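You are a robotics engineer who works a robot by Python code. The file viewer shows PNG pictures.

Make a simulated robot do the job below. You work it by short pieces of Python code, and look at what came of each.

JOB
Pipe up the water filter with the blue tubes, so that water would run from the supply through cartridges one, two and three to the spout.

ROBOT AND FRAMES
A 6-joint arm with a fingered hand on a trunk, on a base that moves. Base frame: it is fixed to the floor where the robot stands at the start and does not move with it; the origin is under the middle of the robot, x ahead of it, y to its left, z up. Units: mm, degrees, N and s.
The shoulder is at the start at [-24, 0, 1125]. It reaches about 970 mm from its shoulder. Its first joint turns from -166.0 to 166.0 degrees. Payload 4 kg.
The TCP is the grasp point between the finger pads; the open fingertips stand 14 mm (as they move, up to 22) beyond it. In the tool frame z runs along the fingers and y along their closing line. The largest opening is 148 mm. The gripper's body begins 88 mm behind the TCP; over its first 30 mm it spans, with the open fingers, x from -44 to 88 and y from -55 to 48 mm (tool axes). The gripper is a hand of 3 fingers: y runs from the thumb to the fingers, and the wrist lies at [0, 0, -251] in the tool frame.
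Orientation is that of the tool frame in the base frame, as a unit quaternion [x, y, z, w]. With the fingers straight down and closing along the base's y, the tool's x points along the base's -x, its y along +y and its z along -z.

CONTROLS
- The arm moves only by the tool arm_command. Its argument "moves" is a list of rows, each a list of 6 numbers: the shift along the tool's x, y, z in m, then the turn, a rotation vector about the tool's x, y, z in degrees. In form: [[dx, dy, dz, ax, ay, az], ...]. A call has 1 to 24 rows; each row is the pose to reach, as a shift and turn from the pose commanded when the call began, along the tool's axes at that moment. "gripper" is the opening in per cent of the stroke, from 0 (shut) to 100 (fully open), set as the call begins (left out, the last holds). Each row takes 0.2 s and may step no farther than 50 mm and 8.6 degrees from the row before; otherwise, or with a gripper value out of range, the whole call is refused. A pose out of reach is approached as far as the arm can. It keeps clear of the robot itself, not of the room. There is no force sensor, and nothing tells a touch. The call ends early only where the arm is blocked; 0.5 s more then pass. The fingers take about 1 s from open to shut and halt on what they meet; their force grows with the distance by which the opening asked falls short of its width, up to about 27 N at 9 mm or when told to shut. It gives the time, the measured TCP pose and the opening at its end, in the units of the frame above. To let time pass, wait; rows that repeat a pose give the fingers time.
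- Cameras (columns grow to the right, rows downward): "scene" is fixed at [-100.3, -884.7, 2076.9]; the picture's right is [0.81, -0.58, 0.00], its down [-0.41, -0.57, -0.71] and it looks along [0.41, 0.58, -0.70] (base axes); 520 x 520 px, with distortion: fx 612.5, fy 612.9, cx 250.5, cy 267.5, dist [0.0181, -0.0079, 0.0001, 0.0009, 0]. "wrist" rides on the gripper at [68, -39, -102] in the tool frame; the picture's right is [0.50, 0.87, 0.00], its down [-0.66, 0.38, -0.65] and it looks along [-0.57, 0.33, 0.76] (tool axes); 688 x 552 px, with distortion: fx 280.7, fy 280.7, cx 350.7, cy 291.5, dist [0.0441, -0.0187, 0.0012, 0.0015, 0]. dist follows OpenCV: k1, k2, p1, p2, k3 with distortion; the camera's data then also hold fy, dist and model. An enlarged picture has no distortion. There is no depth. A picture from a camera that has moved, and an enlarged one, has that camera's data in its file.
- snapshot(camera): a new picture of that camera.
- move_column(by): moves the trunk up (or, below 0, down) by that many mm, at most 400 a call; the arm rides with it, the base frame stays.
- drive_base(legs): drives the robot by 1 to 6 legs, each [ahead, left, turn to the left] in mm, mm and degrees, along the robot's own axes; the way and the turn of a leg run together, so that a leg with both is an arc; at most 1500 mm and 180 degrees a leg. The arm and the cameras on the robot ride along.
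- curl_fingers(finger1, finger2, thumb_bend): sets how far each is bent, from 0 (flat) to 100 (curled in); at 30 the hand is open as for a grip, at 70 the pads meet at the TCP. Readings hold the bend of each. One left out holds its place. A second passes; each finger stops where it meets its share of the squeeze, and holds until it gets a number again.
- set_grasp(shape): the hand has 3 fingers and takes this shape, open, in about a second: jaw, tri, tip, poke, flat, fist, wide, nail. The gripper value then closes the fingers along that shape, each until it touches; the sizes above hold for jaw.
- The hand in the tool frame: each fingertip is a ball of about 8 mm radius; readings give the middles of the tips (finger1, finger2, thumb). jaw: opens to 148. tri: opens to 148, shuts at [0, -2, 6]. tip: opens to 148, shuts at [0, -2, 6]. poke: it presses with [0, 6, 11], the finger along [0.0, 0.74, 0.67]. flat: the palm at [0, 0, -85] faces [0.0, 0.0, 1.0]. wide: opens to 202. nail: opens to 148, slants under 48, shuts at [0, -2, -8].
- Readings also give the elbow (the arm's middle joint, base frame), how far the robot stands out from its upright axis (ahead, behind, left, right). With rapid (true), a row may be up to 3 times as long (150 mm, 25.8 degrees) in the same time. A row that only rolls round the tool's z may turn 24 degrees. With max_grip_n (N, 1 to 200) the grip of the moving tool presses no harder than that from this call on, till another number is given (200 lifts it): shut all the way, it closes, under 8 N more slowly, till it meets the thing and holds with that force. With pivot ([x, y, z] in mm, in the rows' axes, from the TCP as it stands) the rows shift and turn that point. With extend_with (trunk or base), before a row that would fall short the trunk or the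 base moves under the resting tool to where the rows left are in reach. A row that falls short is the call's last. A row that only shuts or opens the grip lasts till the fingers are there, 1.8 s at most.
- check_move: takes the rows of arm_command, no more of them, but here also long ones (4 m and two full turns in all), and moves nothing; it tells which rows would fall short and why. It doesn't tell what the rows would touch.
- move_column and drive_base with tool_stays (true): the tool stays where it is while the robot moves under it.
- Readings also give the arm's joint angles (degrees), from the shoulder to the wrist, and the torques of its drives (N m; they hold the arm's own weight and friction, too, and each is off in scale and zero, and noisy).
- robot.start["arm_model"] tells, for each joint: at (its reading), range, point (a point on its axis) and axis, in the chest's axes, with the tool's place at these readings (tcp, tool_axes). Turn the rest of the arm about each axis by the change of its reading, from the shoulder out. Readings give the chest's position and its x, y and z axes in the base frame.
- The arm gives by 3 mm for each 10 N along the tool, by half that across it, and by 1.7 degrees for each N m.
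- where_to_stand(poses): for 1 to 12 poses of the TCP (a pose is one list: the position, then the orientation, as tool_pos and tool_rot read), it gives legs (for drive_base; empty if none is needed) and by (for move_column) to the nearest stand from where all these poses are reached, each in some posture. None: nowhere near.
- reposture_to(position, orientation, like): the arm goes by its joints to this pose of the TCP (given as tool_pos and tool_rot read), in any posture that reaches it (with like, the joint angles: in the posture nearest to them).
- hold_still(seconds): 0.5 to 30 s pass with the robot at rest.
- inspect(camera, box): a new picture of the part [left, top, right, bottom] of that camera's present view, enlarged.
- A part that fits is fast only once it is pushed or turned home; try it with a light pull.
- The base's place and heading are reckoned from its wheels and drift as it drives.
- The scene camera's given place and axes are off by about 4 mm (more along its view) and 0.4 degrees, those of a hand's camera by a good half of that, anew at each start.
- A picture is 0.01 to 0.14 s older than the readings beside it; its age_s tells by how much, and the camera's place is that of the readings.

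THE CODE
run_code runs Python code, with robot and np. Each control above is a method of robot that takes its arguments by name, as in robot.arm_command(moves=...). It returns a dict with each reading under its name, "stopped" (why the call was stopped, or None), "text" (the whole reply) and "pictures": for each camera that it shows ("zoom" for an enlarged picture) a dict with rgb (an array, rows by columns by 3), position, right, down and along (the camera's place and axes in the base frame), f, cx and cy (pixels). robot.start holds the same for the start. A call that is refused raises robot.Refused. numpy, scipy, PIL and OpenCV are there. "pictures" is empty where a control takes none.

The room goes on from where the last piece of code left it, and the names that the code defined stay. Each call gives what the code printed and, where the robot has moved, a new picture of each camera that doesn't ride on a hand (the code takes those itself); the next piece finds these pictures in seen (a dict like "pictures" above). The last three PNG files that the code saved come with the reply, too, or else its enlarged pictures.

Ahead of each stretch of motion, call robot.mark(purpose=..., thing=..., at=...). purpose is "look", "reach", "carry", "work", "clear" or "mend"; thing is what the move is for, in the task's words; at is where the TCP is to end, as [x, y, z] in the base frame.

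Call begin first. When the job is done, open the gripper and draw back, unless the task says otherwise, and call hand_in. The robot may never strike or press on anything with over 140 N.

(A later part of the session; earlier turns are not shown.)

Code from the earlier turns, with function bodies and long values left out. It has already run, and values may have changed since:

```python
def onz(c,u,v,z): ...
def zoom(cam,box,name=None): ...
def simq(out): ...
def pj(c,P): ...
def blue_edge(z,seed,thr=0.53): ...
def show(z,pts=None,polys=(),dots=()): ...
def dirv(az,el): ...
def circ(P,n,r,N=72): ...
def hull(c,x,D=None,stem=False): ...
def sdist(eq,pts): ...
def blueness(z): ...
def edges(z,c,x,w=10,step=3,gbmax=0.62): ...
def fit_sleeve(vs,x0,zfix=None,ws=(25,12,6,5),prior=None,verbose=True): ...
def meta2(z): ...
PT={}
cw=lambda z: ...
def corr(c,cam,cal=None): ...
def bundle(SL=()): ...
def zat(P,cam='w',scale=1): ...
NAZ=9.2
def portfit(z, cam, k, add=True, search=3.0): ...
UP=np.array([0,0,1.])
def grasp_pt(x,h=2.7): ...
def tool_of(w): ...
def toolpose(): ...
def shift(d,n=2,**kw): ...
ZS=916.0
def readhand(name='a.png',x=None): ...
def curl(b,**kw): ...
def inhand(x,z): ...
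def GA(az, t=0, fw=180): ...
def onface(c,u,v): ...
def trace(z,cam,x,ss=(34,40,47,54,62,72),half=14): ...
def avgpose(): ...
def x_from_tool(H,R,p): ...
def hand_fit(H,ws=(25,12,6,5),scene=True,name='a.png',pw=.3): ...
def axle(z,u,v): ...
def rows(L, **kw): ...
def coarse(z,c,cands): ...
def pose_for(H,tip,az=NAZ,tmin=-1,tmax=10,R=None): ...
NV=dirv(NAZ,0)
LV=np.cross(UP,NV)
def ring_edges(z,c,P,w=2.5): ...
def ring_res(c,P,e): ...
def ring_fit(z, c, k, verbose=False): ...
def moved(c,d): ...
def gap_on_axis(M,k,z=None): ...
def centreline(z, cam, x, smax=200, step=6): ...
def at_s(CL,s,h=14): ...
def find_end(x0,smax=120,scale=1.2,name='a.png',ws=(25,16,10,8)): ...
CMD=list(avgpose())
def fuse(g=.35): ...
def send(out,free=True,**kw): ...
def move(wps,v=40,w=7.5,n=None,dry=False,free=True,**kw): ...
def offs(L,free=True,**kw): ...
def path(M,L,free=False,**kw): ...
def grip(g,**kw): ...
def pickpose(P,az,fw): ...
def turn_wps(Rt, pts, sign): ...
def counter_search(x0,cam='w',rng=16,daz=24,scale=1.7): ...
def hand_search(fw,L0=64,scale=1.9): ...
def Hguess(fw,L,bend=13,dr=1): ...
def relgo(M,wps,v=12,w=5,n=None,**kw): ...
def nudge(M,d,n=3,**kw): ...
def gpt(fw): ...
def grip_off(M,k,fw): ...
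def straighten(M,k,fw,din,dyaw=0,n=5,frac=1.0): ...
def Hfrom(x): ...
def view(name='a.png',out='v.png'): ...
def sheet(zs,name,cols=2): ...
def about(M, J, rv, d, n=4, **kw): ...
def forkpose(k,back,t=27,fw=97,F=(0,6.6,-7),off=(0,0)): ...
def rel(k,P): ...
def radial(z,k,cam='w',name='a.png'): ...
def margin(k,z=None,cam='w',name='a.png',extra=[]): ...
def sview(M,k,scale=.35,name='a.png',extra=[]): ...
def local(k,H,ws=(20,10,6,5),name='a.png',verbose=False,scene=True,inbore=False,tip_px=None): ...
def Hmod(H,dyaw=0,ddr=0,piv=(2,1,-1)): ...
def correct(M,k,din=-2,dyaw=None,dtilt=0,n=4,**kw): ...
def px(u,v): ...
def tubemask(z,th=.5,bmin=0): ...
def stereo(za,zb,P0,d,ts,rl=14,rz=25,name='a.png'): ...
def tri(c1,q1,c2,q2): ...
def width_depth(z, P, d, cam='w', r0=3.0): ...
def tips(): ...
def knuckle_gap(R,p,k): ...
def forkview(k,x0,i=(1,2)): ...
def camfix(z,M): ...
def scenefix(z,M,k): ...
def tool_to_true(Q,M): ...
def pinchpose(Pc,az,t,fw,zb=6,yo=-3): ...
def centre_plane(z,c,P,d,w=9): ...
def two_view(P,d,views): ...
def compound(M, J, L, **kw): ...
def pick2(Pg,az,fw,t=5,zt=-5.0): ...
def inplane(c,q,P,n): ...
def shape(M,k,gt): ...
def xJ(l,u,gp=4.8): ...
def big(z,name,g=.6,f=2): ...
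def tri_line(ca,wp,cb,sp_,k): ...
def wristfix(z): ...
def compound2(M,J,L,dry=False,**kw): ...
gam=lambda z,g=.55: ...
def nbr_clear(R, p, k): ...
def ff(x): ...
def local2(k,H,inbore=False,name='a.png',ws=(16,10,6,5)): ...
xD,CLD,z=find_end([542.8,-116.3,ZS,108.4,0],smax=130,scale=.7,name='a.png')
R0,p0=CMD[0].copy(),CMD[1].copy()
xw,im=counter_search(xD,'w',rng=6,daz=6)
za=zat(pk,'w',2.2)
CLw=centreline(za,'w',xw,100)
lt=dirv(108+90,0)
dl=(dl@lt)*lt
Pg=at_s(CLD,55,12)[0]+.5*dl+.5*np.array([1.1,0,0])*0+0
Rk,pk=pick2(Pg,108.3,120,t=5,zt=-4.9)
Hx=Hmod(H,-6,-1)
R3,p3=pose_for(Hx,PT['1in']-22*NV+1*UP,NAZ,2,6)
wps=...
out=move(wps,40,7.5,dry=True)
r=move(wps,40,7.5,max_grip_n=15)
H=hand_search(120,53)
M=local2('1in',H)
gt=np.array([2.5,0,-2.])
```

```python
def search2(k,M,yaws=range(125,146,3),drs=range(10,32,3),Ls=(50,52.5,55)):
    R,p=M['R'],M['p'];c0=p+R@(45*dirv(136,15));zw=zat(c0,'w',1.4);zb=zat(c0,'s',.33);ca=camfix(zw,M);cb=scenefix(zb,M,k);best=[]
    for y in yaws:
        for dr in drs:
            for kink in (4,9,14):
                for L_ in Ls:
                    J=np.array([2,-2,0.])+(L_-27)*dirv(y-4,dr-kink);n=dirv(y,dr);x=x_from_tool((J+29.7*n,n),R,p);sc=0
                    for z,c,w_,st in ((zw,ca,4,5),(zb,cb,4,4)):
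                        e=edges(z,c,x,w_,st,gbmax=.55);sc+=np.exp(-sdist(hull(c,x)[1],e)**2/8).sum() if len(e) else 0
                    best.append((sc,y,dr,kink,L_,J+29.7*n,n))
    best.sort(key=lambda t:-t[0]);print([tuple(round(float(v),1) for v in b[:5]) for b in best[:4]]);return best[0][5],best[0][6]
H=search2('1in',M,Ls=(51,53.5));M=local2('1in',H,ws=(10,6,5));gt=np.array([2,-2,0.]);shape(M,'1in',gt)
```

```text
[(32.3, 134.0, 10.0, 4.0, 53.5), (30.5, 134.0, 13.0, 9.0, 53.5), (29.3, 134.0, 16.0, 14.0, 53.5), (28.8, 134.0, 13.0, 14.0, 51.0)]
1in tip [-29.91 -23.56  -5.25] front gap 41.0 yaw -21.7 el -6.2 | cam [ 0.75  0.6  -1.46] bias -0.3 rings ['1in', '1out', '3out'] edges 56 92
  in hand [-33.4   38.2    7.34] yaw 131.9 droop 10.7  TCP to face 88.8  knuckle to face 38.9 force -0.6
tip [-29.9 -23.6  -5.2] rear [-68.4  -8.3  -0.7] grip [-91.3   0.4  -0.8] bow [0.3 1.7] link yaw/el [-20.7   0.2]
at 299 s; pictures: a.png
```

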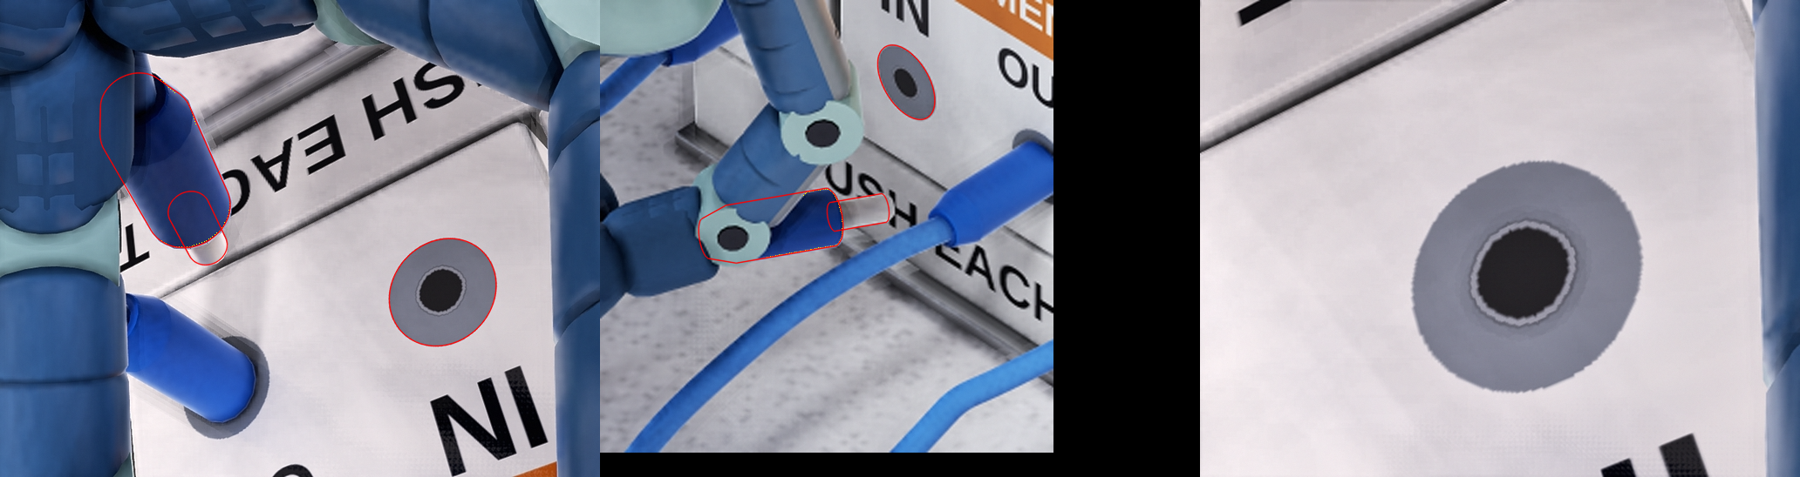

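```python
for t in (11,15,19):
    Rr,pp=pose_for(M['H'],PT['1in']+12*NV,R=GA(NAZ,t,132))
    print(t,knuckle_gap(Rr,pp,'1in'),nbr_clear(Rr,pp,'1in'))
robot.mark(purpose='carry',thing='blue tube',at=[float(v) for v in PT['1in']-70*NV-4*UP])
r=correct(M,'1in',din=-5,dtilt=9.5,n=5);print(r['fingertips'])
M=local2('1in',M['H']);shape(M,'1in',gt)
```

```text
11 -1.594774690537598 {'spout': np.float64(8.3), '1out': np.float64(10.2)}
15 1.681773182960562 {'spout': np.float64(5.2), '1out': np.float64(7.3)}
19 4.846050902499606 {'spout': np.float64(2.0), '1out': np.float64(3.9)}
{'stopped': None, 'clock': 300.5, 'tool_pos': [654.1, 288.5, 960.9], 'bend': [73.0, 75.0, 64.0], 'fingertips': [[9.5, 5.3, -7.4], [-7.2, 0.3, -8.3], [0.6, -6.3, -9.4]], 'joint angles': [-28.3, 27.7, 0.0, 71.1, -7.5, 57.2, -20.4], 'joint torques': [-2.54, -17.92, 0.35, -10.29, -0.24, -0.46, 0.03]}
cmd [653.81 287.93 959.58] reading-cmd [0.19 0.83 1.87] opening 0.0
[[9.5, 5.3, -7.4], [-7.2, 0.3, -8.3], [0.6, -6.3, -9.4]]
1in tip [-3.39  1.73  1.64] front gap 15.4 yaw -0.0 el 4.6 | cam [-0.02  0.99 -1.65] bias -1.1 rings ['1in', '3in'] edges 87 26
  in hand [-33.55  38.68   6.77] yaw 132.1 droop 9.1  TCP to face 66.7  knuckle to face 16.3 force 1.0
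tip [-3.4  1.7  1.6] rear [-45.    1.8  -1.7] grip [-69.4   1.   -5.6] bow [0.5 1.2] link yaw/el [1.7 9.1]
at 301 s; pictures: scene, a.png
```

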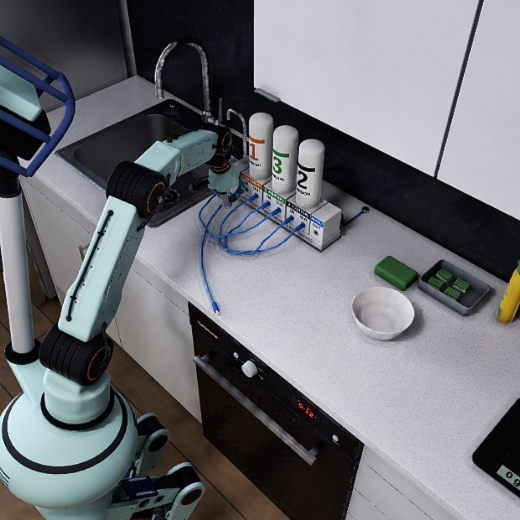

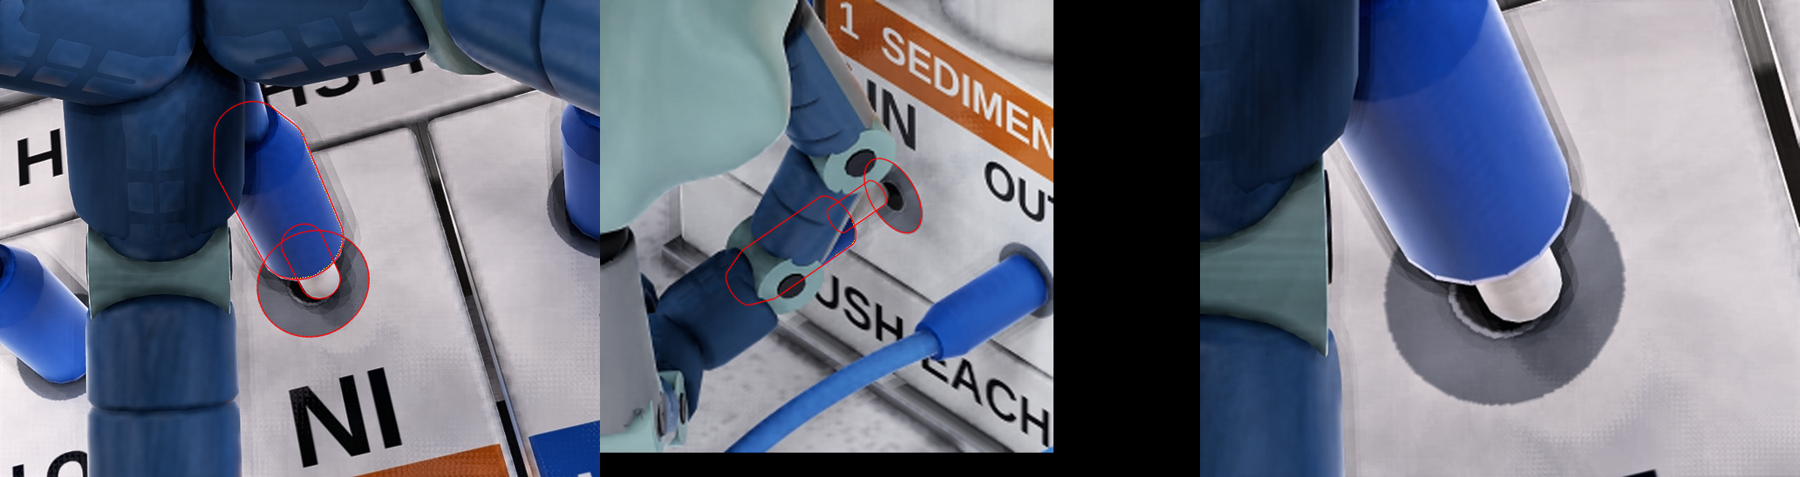

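```python
robot.mark(purpose='work',thing='blue tube',at=[float(v) for v in CMD[1]+11*NV-1.6*UP-1.7*LV])
r=path(M,[(0.3,-1.7,-1.6),(2.5,-1.7,-1.6),(5,-1.7,-1.6),(8,-1.5,-1.2),(11,-1.3,-.8)]);print(r['fingertips'])
M=local2('1in',M['H'],inbore=True);shape(M,'1in',gt)
```

```text
{'stopped': None, 'clock': 301.9, 'tool_pos': [665.3, 288.1, 960.4], 'bend': [73.0, 75.0, 64.0], 'fingertips': [[9.5, 5.3, -7.4], [-7.2, 0.3, -8.3], [0.6, -6.3, -9.4]], 'joint angles': [-27.7, 29.5, 0.0, 68.0, -7.1, 58.5, -21.2], 'joint torques': [-0.32, -19.09, 0.46, -11.09, -0.67, -1.8, -0.03]}
cmd [664.87 288.4  958.78] reading-cmd [-0.24 -0.37  1.95] opening 0.0
[[9.5, 5.3, -7.4], [-7.2, 0.3, -8.3], [0.6, -6.3, -9.4]]
1in tip [5.81 0.07 0.3 ] front gap 6.2 yaw 0.4 el 4.4 | cam [ 0.48  1.49 -1.64] bias -1.4 rings ['1in', '3in'] edges 87 19
  in hand [-32.42  38.01   6.83] yaw 131.5 droop 9.4  TCP to face 56.3  knuckle to face 5.8 force 6.4
1in view angle 27.6 tan 0.52
tip [5.8 0.1 0.3] rear [-35.8  -0.3  -2.9] grip [-59.   -1.1  -6.5] bow [0.4 1.2] link yaw/el [2.1 8.9]
at 302 s; pictures: scene, a.png
```

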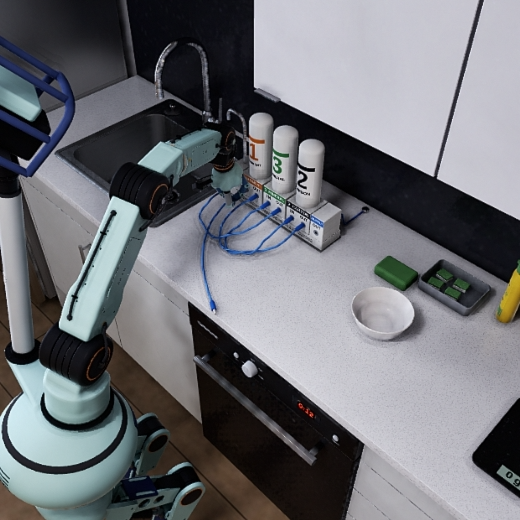

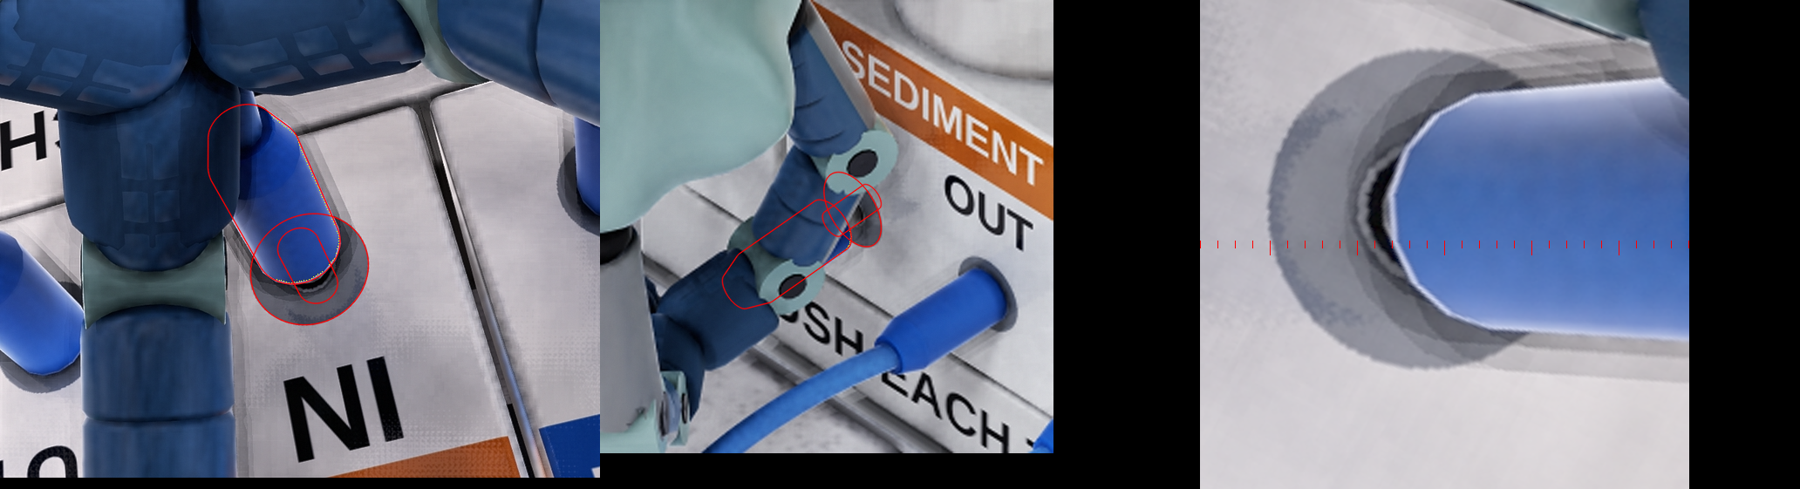

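```python
J=M['x'][:3]-29.7*dirv(M['x'][3],M['x'][4])
robot.mark(purpose='work',thing='blue tube',at=[float(v) for v in CMD[1]+3*NV])
r=compound2(M,J,[(1,.2,.7,2.5,0,0),(3,.3,1.4,5,0,0)]);print(r['fingertips'])
M=local2('1in',Hmod(M['H'],0,4,piv=(-13,16,1)),inbore=True);shape(M,'1in',gt)
```

```text
{'stopped': None, 'clock': 302.6, 'tool_pos': [666.3, 290.6, 958.1], 'bend': [73.0, 75.0, 64.0], 'fingertips': [[9.5, 5.3, -7.4], [-7.2, 0.3, -8.3], [0.6, -6.3, -9.4]], 'joint angles': [-28.3, 26.8, 0.0, 74.0, -9.7, 50.8, -19.2], 'joint torques': [-0.38, -18.85, 0.14, -12.54, -1.12, -2.58, 0.03]}
cmd [668.12 289.23 958.4 ] reading-cmd [-2.24  0.71  0.65] opening 0.0
[[9.5, 5.3, -7.4], [-7.2, 0.3, -8.3], [0.6, -6.3, -9.4]]
1in tip [6.4  0.06 0.23] front gap 5.6 yaw -0.0 el 3.8 | cam [ 0.68  1.41 -1.5 ] bias -1.4 rings ['1in', '3in'] edges 61 34
  in hand [-32.12  36.04   9.64] yaw 132.4 droop 14.8  TCP to face 54.4  knuckle to face 8.5 force 9.5
1in view angle 24.2 tan 0.45
tip [6.4 0.1 0.2] rear [-35.2   0.1  -2.5] grip [-57.1  -0.1  -7.7] bow [0.1 2.4] link yaw/el [ 0.5 13.3]
at 303 s; pictures: scene, a.png
```

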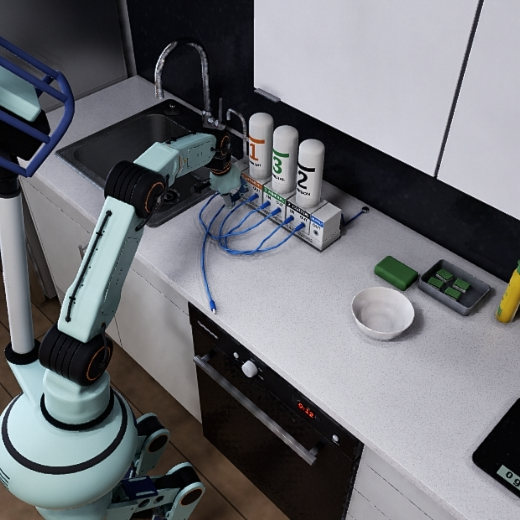

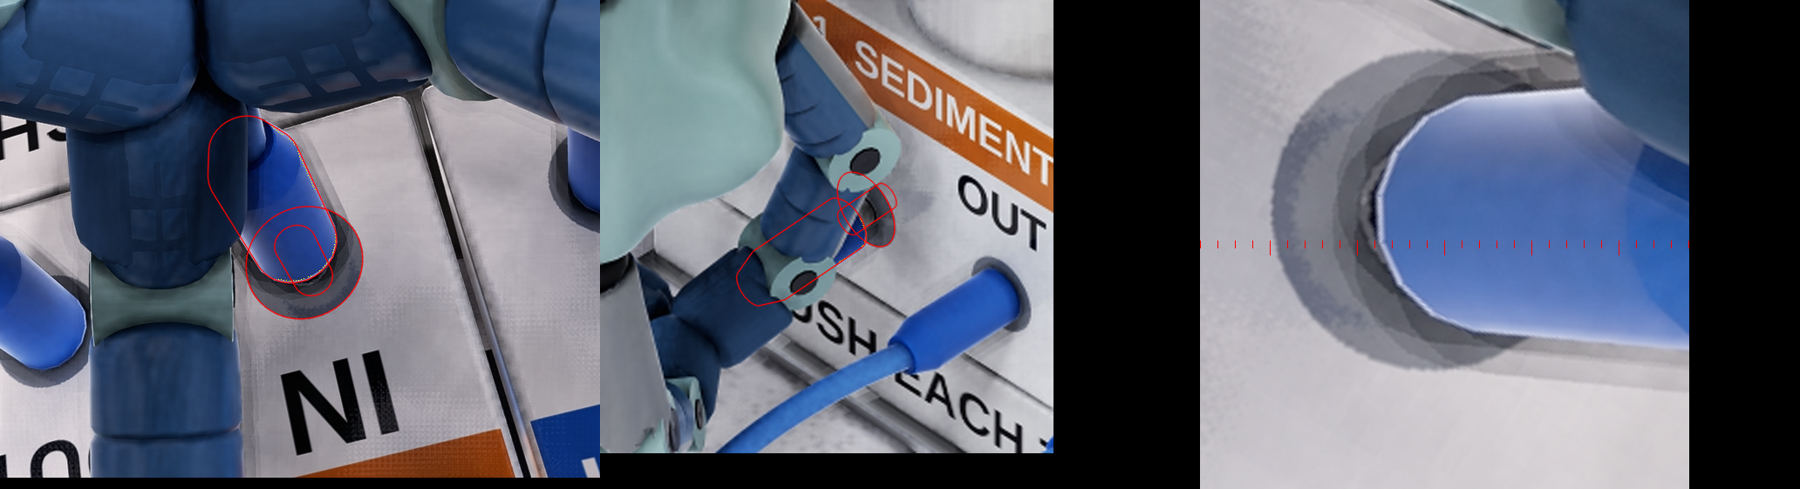

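```python
robot.mark(purpose='work',thing='blue tube',at=[float(v) for v in CMD[1]+8.5*NV+2*UP])
r=path(M,[(.5,0,1.8),(3,0,2.2),(6,0,2),(8.5,0,2)]);print(r['fingertips'])
M=local2('1in',Hmod(M['H'],0,3,piv=(-13,16,1)),inbore=True);shape(M,'1in',gt)
```

```text
{'stopped': None, 'clock': 303.9, 'tool_pos': [673.9, 290.7, 962.2], 'bend': [73.0, 76.0, 63.0], 'fingertips': [[9.6, 5.1, -6.8], [-5.8, -0.9, -9.9], [-0.2, -7.5, -8.4]], 'joint angles': [-28.1, 28.0, 0.0, 71.4, -9.4, 52.1, -19.8], 'joint torques': [0.77, -18.77, 0.32, -13.79, -1.39, -3.33, 0.03]}
cmd [676.51 290.59 960.4 ] reading-cmd [-2.05  0.3   1.83] opening 0.0
[[9.6, 5.1, -6.8], [-5.8, -0.9, -9.9], [-0.2, -7.5, -8.4]]
1in tip [13.92  0.36  0.29] front gap -1.9 yaw 1.4 el 1.9 | cam [-1.38  1.1  -0.87] bias 1.3 rings ['1out', '3in'] edges 45 22
  in hand [-31.98  35.17  11.77] yaw 131.2 droop 16.7  TCP to face 46.9  knuckle to face 0.9 force 12.5
1in view angle 26.2 tan 0.49
tip [13.9  0.4  0.3] rear [-27.7  -0.6  -1.1] grip [-49.6   0.1  -4.9] bow [-0.8  2.1] link yaw/el [-1.9 10. ]
at 304 s; pictures: scene, a.png
```

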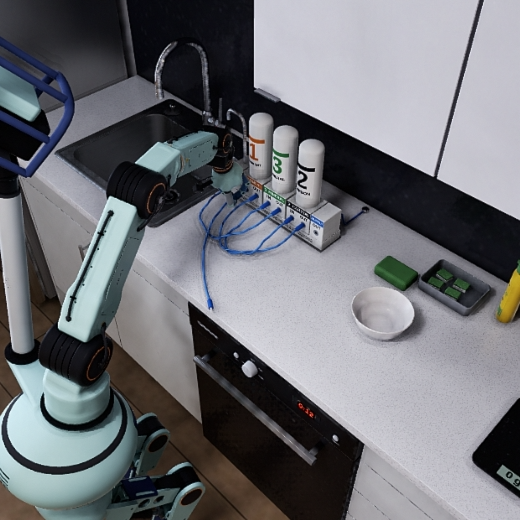

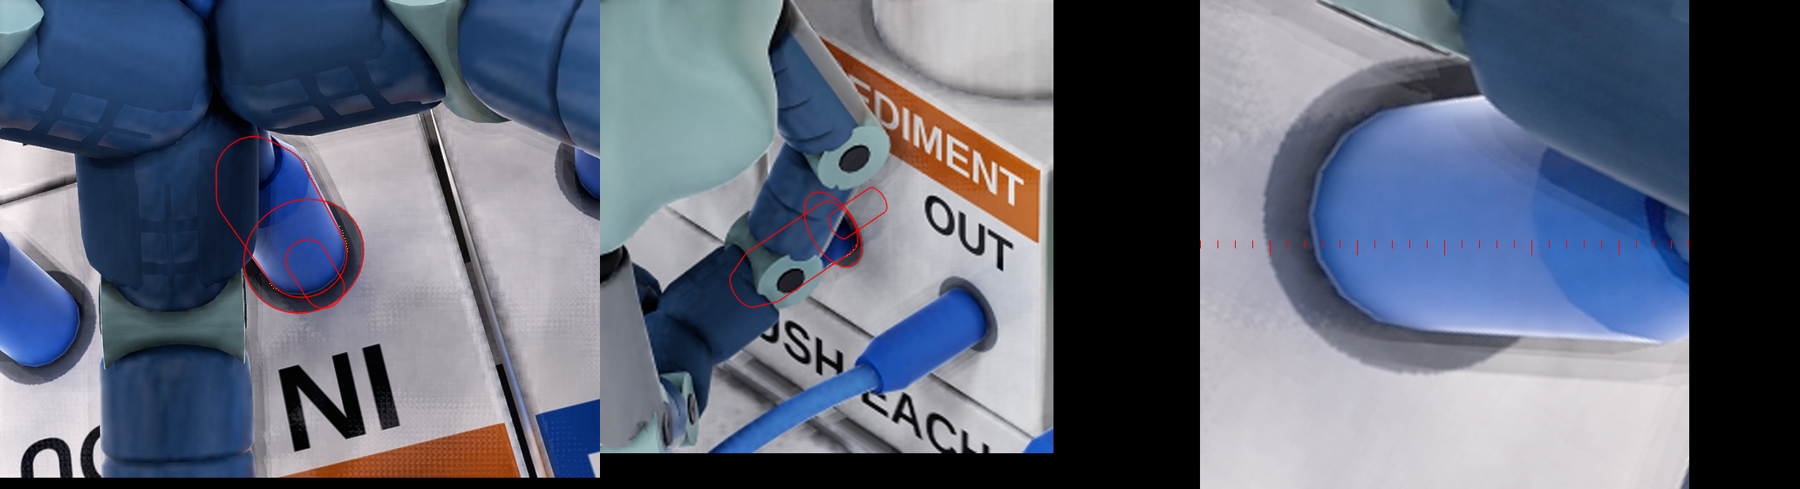

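```python
robot.mark(purpose='work',thing='blue tube',at=[float(v) for v in CMD[1]-13*NV+2*UP])
r=path(M,[(-5,0,.3),(-9.5,0,1.2),(-13,0,2)]);print(r['fingertips'],r['joint torques'])
zz=zat(PT['1in']-4*NV,'w',.7)
zt_=zoom('scene',[180,270,240,330])
sheet([radial(zz,'1in'),zat(PT['1in']-20*NV,'s',.4),zt_],'a.png',3)
```

```text
{'stopped': None, 'clock': 304.9, 'tool_pos': [666.9, 288.8, 962.1], 'bend': [73.0, 76.0, 64.0], 'fingertips': [[9.5, 6.0, -7.0], [-5.9, 0.9, -8.7], [0.0, -7.5, -8.0]], 'joint angles': [-28.4, 26.3, 0.0, 74.2, -9.8, 50.8, -19.0], 'joint torques': [-4.63, -17.21, 0.08, -6.24, 0.85, 2.11, -0.07]}
cmd [663.68 288.51 962.4 ] reading-cmd [ 4.45  0.21 -0.08] opening 0.0
[[9.5, 6.0, -7.0], [-5.9, 0.9, -8.7], [0.0, -7.5, -8.0]] [-4.63, -17.21, 0.08, -6.24, 0.85, 2.11, -0.07]
1in view angle 25.2 tan 0.47
at 305 s; pictures: scene, a.png
```

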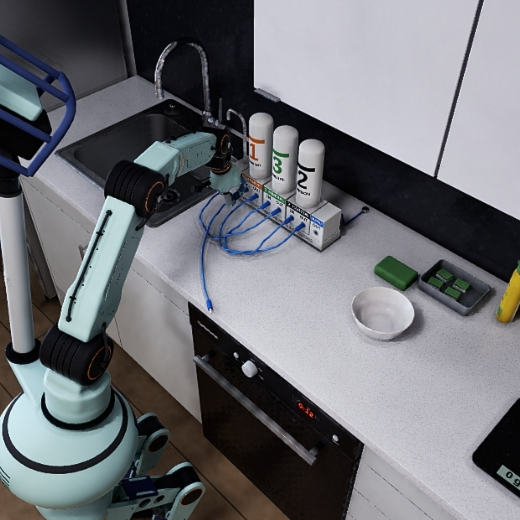

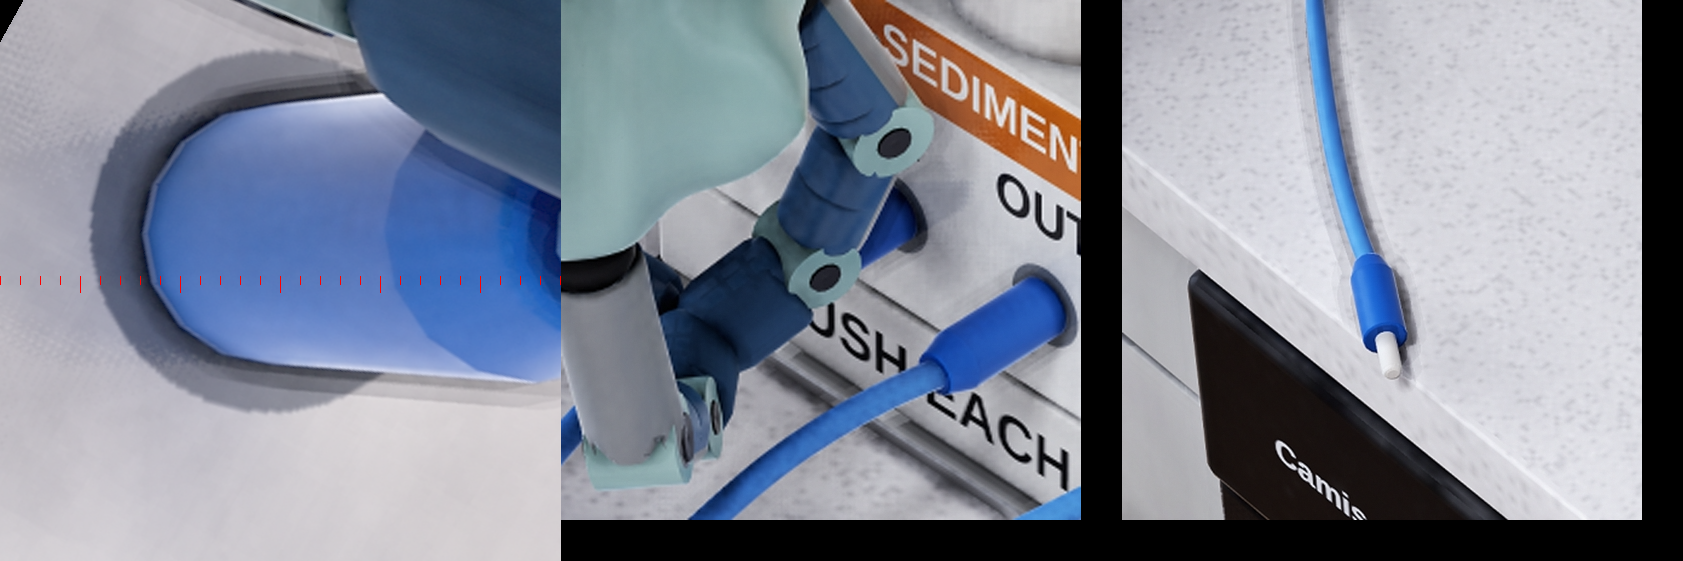

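```python
R0,p0=CMD[0].copy(),CMD[1].copy()
robot.mark(purpose='clear',thing='blue tube',at=[float(v) for v in p0-14*NV+28*UP])
r=send([(R0,p0+5*NV),(R0,p0+5*NV+1*UP),(R0,p0+2*NV+8*UP),(R0,p0-6*NV+19*UP),(R0,p0-16*NV+28*UP)],True,gripper=15)
zt_=zoom('scene',[180,270,240,330])
sheet([zt_,zoom('scene',[160,165,320,325])],'a.png',2)
```

```text
{'stopped': None, 'clock': 306.4, 'tool_pos': [648.3, 288.1, 990.4], 'bend': [69.0, 70.0, 58.0], 'fingertips': [[16.7, 9.8, -7.3], [-16.1, 8.9, -8.2], [0.6, -18.7, -8.0]], 'joint angles': [-29.3, 22.6, 0.0, 76.0, -10.1, 52.9, -18.3], 'joint torques': [-1.87, -16.46, 0.53, -9.52, -0.15, -0.41, -0.04]}
cmd [648.22 286.76 990.48] reading-cmd [0.95 2.29 0.23] opening 22.2
at 306 s; pictures: scene, a.png
```

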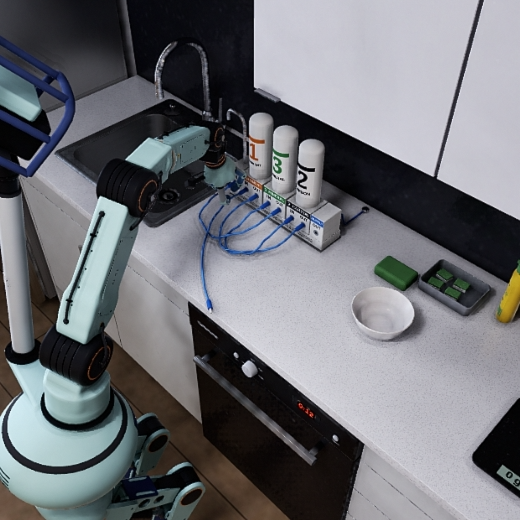

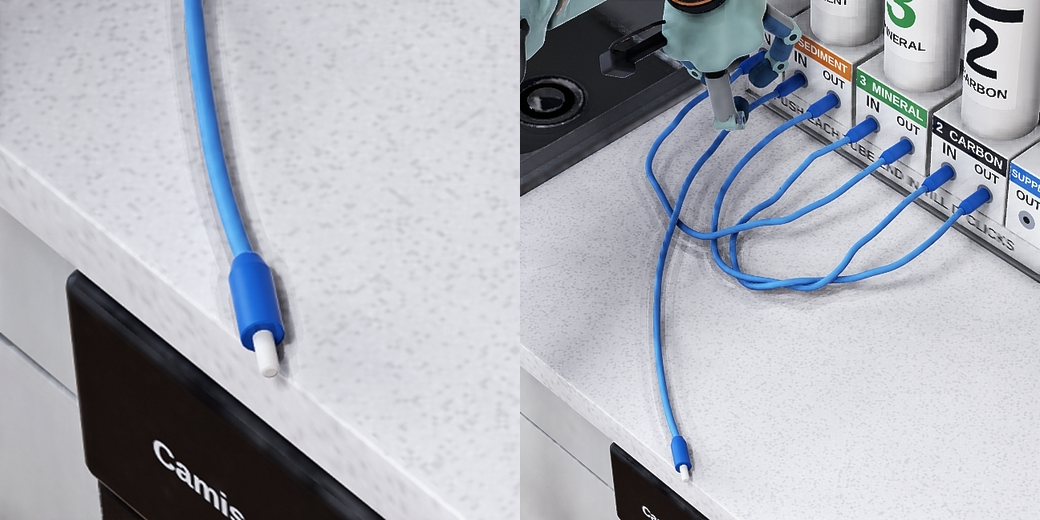

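```python
c_=corr(meta2(zt_),'s');Pf=onz(c_,262,335,ZS);Pr=onz(c_,246,255,ZS);az=np.degrees(np.arctan2(*(Pf-Pr)[[1,0]]))
xD,CLD,z=find_end([*Pf,az,0],smax=110,scale=.7,name='b.png')
for s in (45,55,65): print(s,at_s(CLD,s,10))
Pg,azg=at_s(CLD,55,12);Pg[2]=914.5
Rk,pk=pick2(Pg,azg,120,t=5,zt=-4.9);print(pk)
wps=turn_wps(Rk,[(.42,[540,210,1003]),(.88,pk+[14,16,54]),(1,pk+[0,0,23])],-1)
out=move(wps,40,7.8,dry=True)
robot.mark(purpose='reach',thing='blue tube',at=[float(v) for v in pk])
r=move(wps,40,7.8)
xw,im=counter_search(xD,'w',rng=6,daz=6)
za=zat(pk,'w',2.2);CLw=centreline(za,'w',xw,100)
print([(at_s(CLw,s,3)[0]-at_s(CLD,s,3)[0]).round(1) for s in (55,64,70,80,90)])
sheet([im,show(za,None,[],pj(corr(meta2(za),'w'),CLw[1])),show(za,None,[],pj(corr(meta2(za),'w'),CLD[1]))],'a.png',3)
```

```text
sleeve [ 400.67    3.92  916.   -113.48   -0.01] [(93, 0.57, 0.13)]
45 (array([417.42,  45.61, 915.37]), np.float64(-108.70887000632116))
55 (array([420.78,  55.  , 914.8 ]), np.float64(-110.68031319400549))
65 (array([424.41,  64.3 , 914.15]), np.float64(-112.02105654654784))
[416.92  56.   909.62]
19 rows; q min [-33.  -5.   0.  77. -20.  53. -14.   0.] max [-13.  22.   0. 123.  -8.  64.  99.   0.] end [-13.  -4.   0. 123.  -8.  54.  99.   0.]
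every row is in reach
fingertips at the last pose, as now bent (base frame): [[435.0, 50.0, 942.0], [402.0, 45.0, 943.0], [413.0, 75.0, 940.0]]
{'stopped': None, 'clock': 310.6, 'tool_pos': [416.8, 57.1, 932.6], 'bend': [69.0, 70.0, 58.0], 'fingertips': [[16.7, 9.8, -7.3], [-16.1, 8.9, -8.2], [0.6, -18.7, -8.0]], 'joint angles': [-13.2, -4.2, 0.0, 122.9, -8.4, 53.4, 99.1], 'joint torques': [0.49, -9.32, 0.21, -7.46, -0.21, 0.12, -0.06]}
cmd [416.63  56.13 932.4 ] reading-cmd [-0.82  0.36 -0.62] opening 22.2
sleeve [ 402.04    4.24  916.   -113.44    0.02] [(133, 0.65, -0.12)]
[array([ 2.2, -0.8,  0. ]), array([-0.3, -0.4,  0. ]), array([-0.7, -0.2,  0. ]), array([-1.1, -0.1, -0. ]), array([-1.1, -0. ,  0. ])]
at 311 s; pictures: scene, b.png, a.png
```

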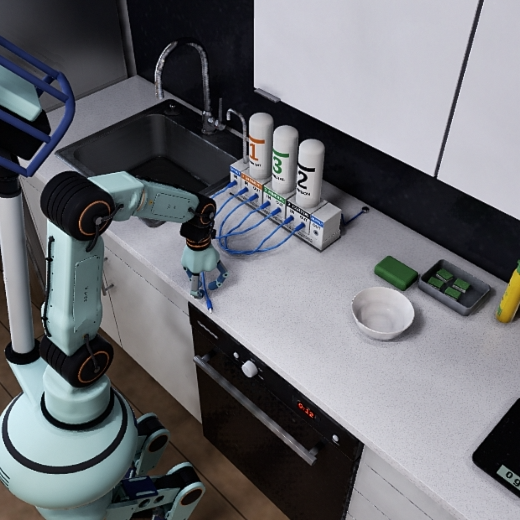

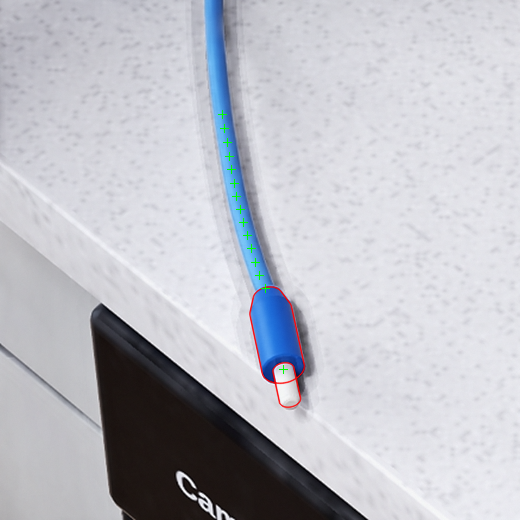

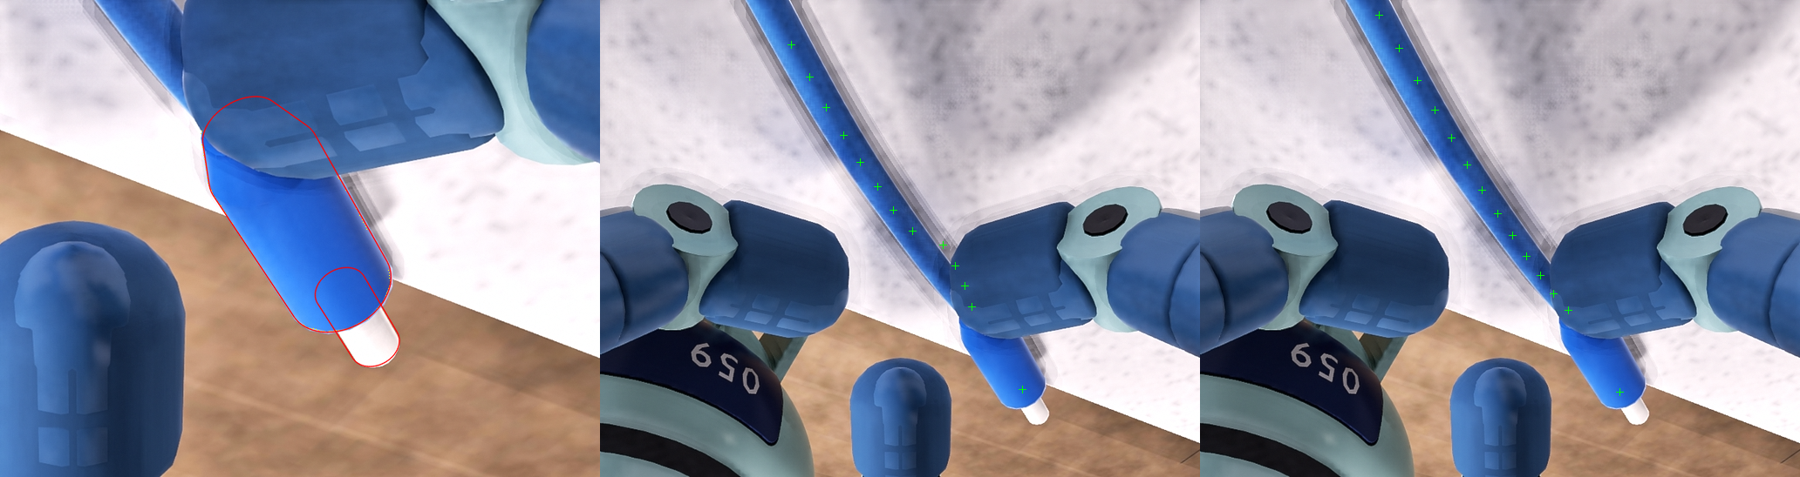

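```python
Pg,azg=at_s(CLD,56,12);Pg[2]=914.5
Rk,pk=pick2(Pg,azg,120,t=5,zt=-4.9);print(pk)
r=move([(Rk,pk+[0,0,8]),(Rk,pk)],v=14,free=False)
robot.mark(purpose='carry',thing='blue tube',at=[float(v) for v in PT['supply']-70*NV])
r=offs([[0,0,0]]*4,False,gripper=0,max_grip_n=5);print(r['fingertips'])
r=offs([[1,0,6],[4,-1,14],[11,-3,22]],True);print(r['fingertips'])
H=hand_search(120,55);xf,H,vs=hand_fit(H)
```

```text
[417.27  56.95 909.62]
{'stopped': None, 'clock': 311.7, 'tool_pos': [417.0, 56.6, 911.8], 'bend': [69.0, 70.0, 58.0], 'fingertips': [[16.7, 9.8, -7.3], [-16.1, 8.9, -8.2], [0.6, -18.7, -8.0]], 'joint angles': [-13.1, -2.1, 0.0, 124.5, -8.9, 49.8, 99.6], 'joint torques': [0.01, -9.06, 0.18, -6.92, -0.27, 0.18, -0.09]}
cmd [417.27  56.95 909.62] reading-cmd [-1.07 -1.03  1.05] opening 22.4
{'stopped': None, 'clock': 313.2, 'tool_pos': [416.9, 56.5, 911.8], 'bend': [73.0, 73.0, 62.0], 'fingertips': [[9.6, 5.7, -7.9], [-8.9, 5.3, -6.5], [-0.3, -9.9, -8.7]], 'joint angles': [-13.1, -2.1, 0.0, 124.5, -8.9, 49.8, 99.7], 'joint torques': [-0.15, -9.17, 0.54, -7.29, -0.27, 0.02, -0.02]}
cmd [417.27  56.95 909.62] reading-cmd [-1.16 -1.14  1.05] opening 3.9
[[9.6, 5.7, -7.9], [-8.9, 5.3, -6.5], [-0.3, -9.9, -8.7]]
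{'stopped': None, 'clock': 314.2, 'tool_pos': [427.3, 52.9, 933.0], 'bend': [73.0, 73.0, 62.0], 'fingertips': [[9.6, 5.7, -7.9], [-9.8, 3.6, -6.6], [-0.3, -9.9, -8.7]], 'joint angles': [-12.4, -3.0, 0.0, 121.3, -8.2, 53.7, 98.0], 'joint torques': [-0.51, -9.2, 0.31, -7.6, -0.34, -0.01, 0.06]}
cmd [427.32  53.61 931.88] reading-cmd [-2.73 -0.97  0.74] opening 2.9
[[9.6, 5.7, -7.9], [-9.8, 3.6, -6.6], [-0.3, -9.9, -8.7]]
coarse 0.29
sleeve [ 410.42    2.12  933.57 -111.09   -3.78] [(163, 0.76, -0.04)]
in hand: front [-21.37  48.08   2.71] tip [-27.37  58.31   4.53] yaw 120.38224075308145 droop 8.737482501805372
at 314 s; pictures: scene, a.png
```

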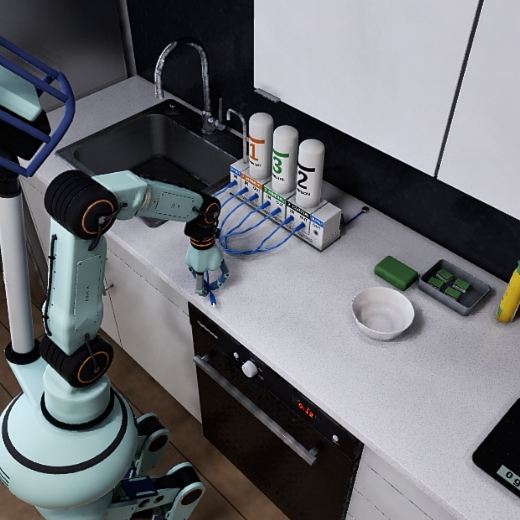

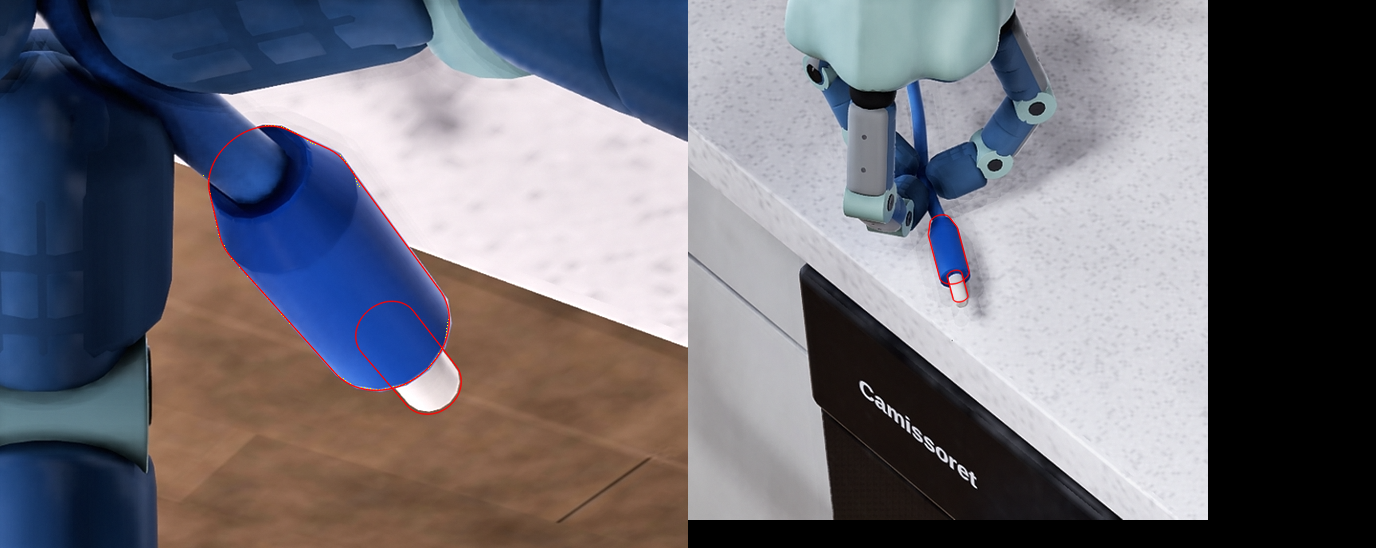

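```python
R3,p3=pose_for(Hmod(H,-2,0),PT['supply']-22*NV+1*UP,NAZ,4,9)
wps=turn_wps(R3,[(.06,[440,44,954]),(.42,[510,4,986]),(.8,[596,0,986]),(1,p3-22*NV+4*UP),(1,p3)],+1)
out=move(wps,36,7.5,dry=True)
r=move(wps,36,7.5,max_grip_n=15);print(r['fingertips'])
R,p=toolpose();M0=dict(R=R,p=p,zs=zat(PT['supply']-20*NV,'s'))
H=search2('supply',M0,yaws=range(100,146,4),drs=range(-4,24,4),Ls=(52,55));M=local2('supply',H,ws=(12,8,6,5))
sheet([zat(M['p']+10*NV,'w',1.8),zat(M['p']+10*NV,'s',.4),zoom('scene',[170,150,350,330])],'b.png',3)
```

```text
19 rows; q min [-12.  -4.   0.  76.  -8.  55. -38.   0.] max [ -0.  23.   0. 120.   1.  61.  95.   0.] end [ -1.  23.   0.  76.   1.  61. -38.   0.]
every row is in reach
fingertips at the last pose, as now bent (base frame): [[677.0, 23.0, 968.0], [688.0, 6.0, 969.0], [671.0, 6.0, 968.0]]
{'stopped': None, 'clock': 318.5, 'tool_pos': [680.2, 11.3, 961.8], 'bend': [73.0, 73.0, 63.0], 'fingertips': [[8.9, 5.5, -6.6], [-9.8, 3.6, -6.6], [0.6, -9.1, -7.9]], 'joint angles': [-0.4, 23.7, 0.0, 74.9, 1.3, 61.8, -37.4], 'joint torques': [0.97, -17.17, 0.36, -9.22, -0.08, -0.2, -0.06]}
cmd [679.61  11.78 960.94] reading-cmd [ 0.36 -1.2   0.12] opening 2.3
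[[8.9, 5.5, -6.6], [-9.8, 3.6, -6.6], [0.6, -9.1, -7.9]]
[(46.3, 116.0, 4.0, 4.0, 55.0), (43.2, 116.0, 4.0, 4.0, 52.0), (42.3, 116.0, 12.0, 14.0, 55.0), (37.6, 112.0, 0.0, 9.0, 52.0)]
supply tip [-20.98  -4.55  -1.64] front gap 33.0 yaw -2.5 el -2.5 | cam [ 0.61  0.17 -0.04] bias -1.1 rings ['2in', 'supply'] edges 160 76
  in hand [-21.98  47.94   4.2 ] yaw 120.7 droop 11.1  TCP to face 85.6  knuckle to face 34.8 force 0.0
at 319 s; pictures: scene, a.png, b.png
```

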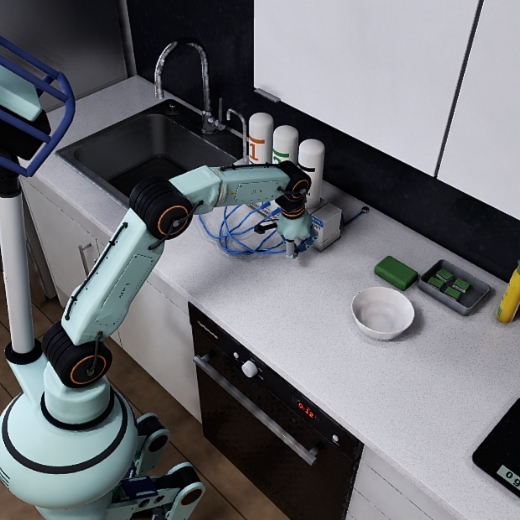

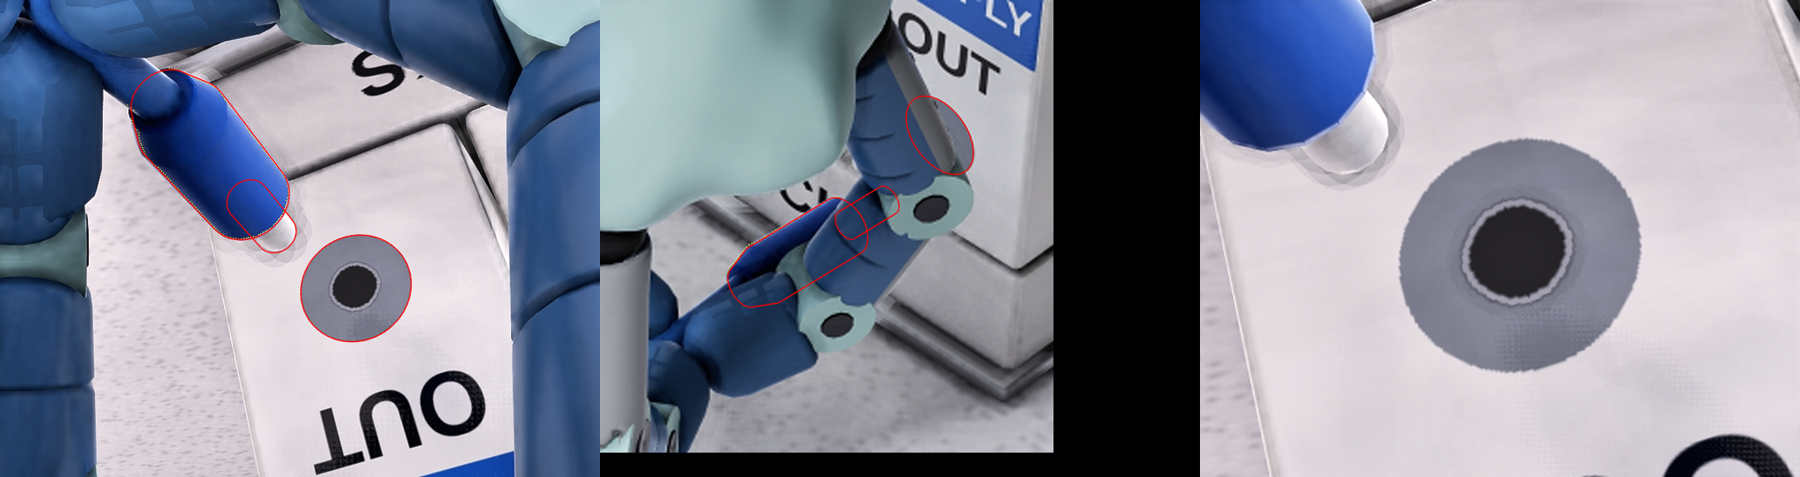

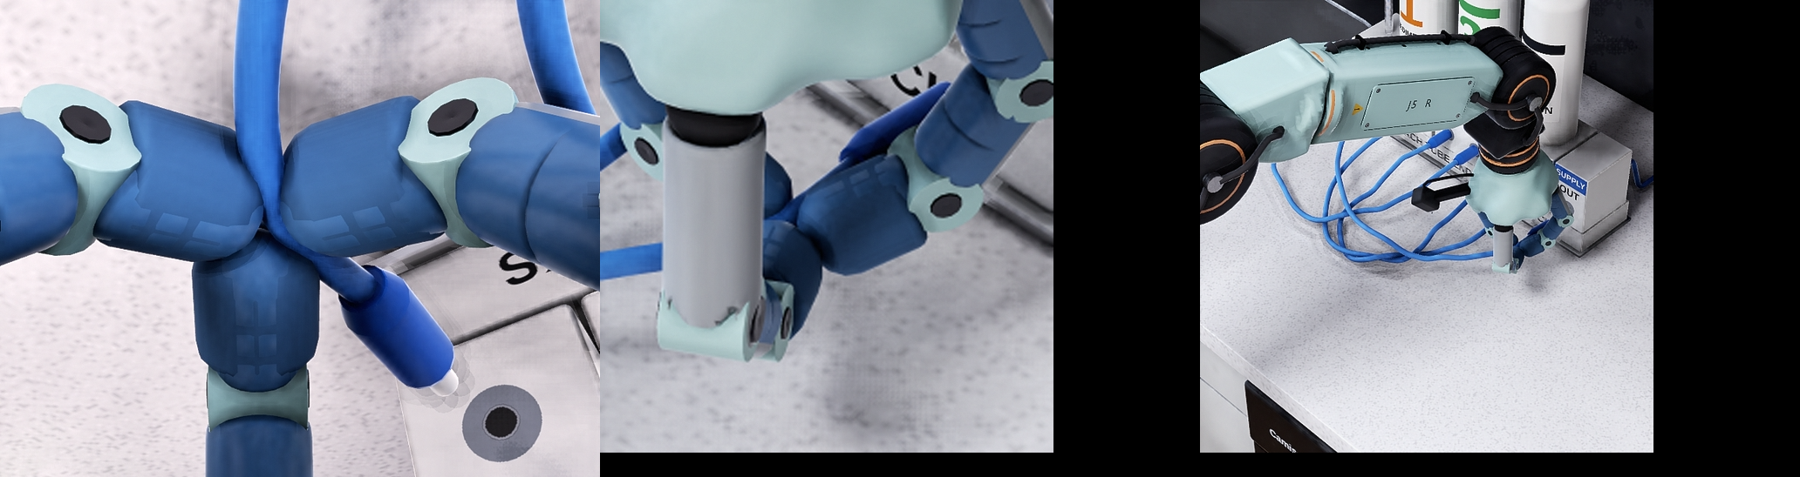

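```python
za=zat(M['p']+10*NV+5*UP,'w',1.2);zb=zat(M['p']+12*NV+8*UP,'s',.25);ca=camfix(za,M);cb=scenefix(zb,M,'supply')
n=dirv(M['x'][3],M['x'][4]);J=M['x'][:3]-29.7*n;gt=np.array([1,0.5,-6.]);G=M['p']+M['R']@gt
print('J tool',M['R'].T@(J-M['p']))
sheet([show(gam(za),None,[hull(ca,M['x'])[0]],pj(ca,np.linspace(J,G,4))),show(gam(zb),None,[hull(cb,M['x'])[0]],pj(cb,np.linspace(J,G,4)))],'a.png',2)
shape(M,'supply',gt)
```

```text
J tool [-7.1  22.88 -1.52]
tip [-21.   -4.5  -1.6] rear [-62.6  -2.7   0.2] grip [-86.6  -6.1   1.1] bow [2.8 0.1] link yaw/el [ 8.1 -2.1]
at 319 s; pictures: a.png
```

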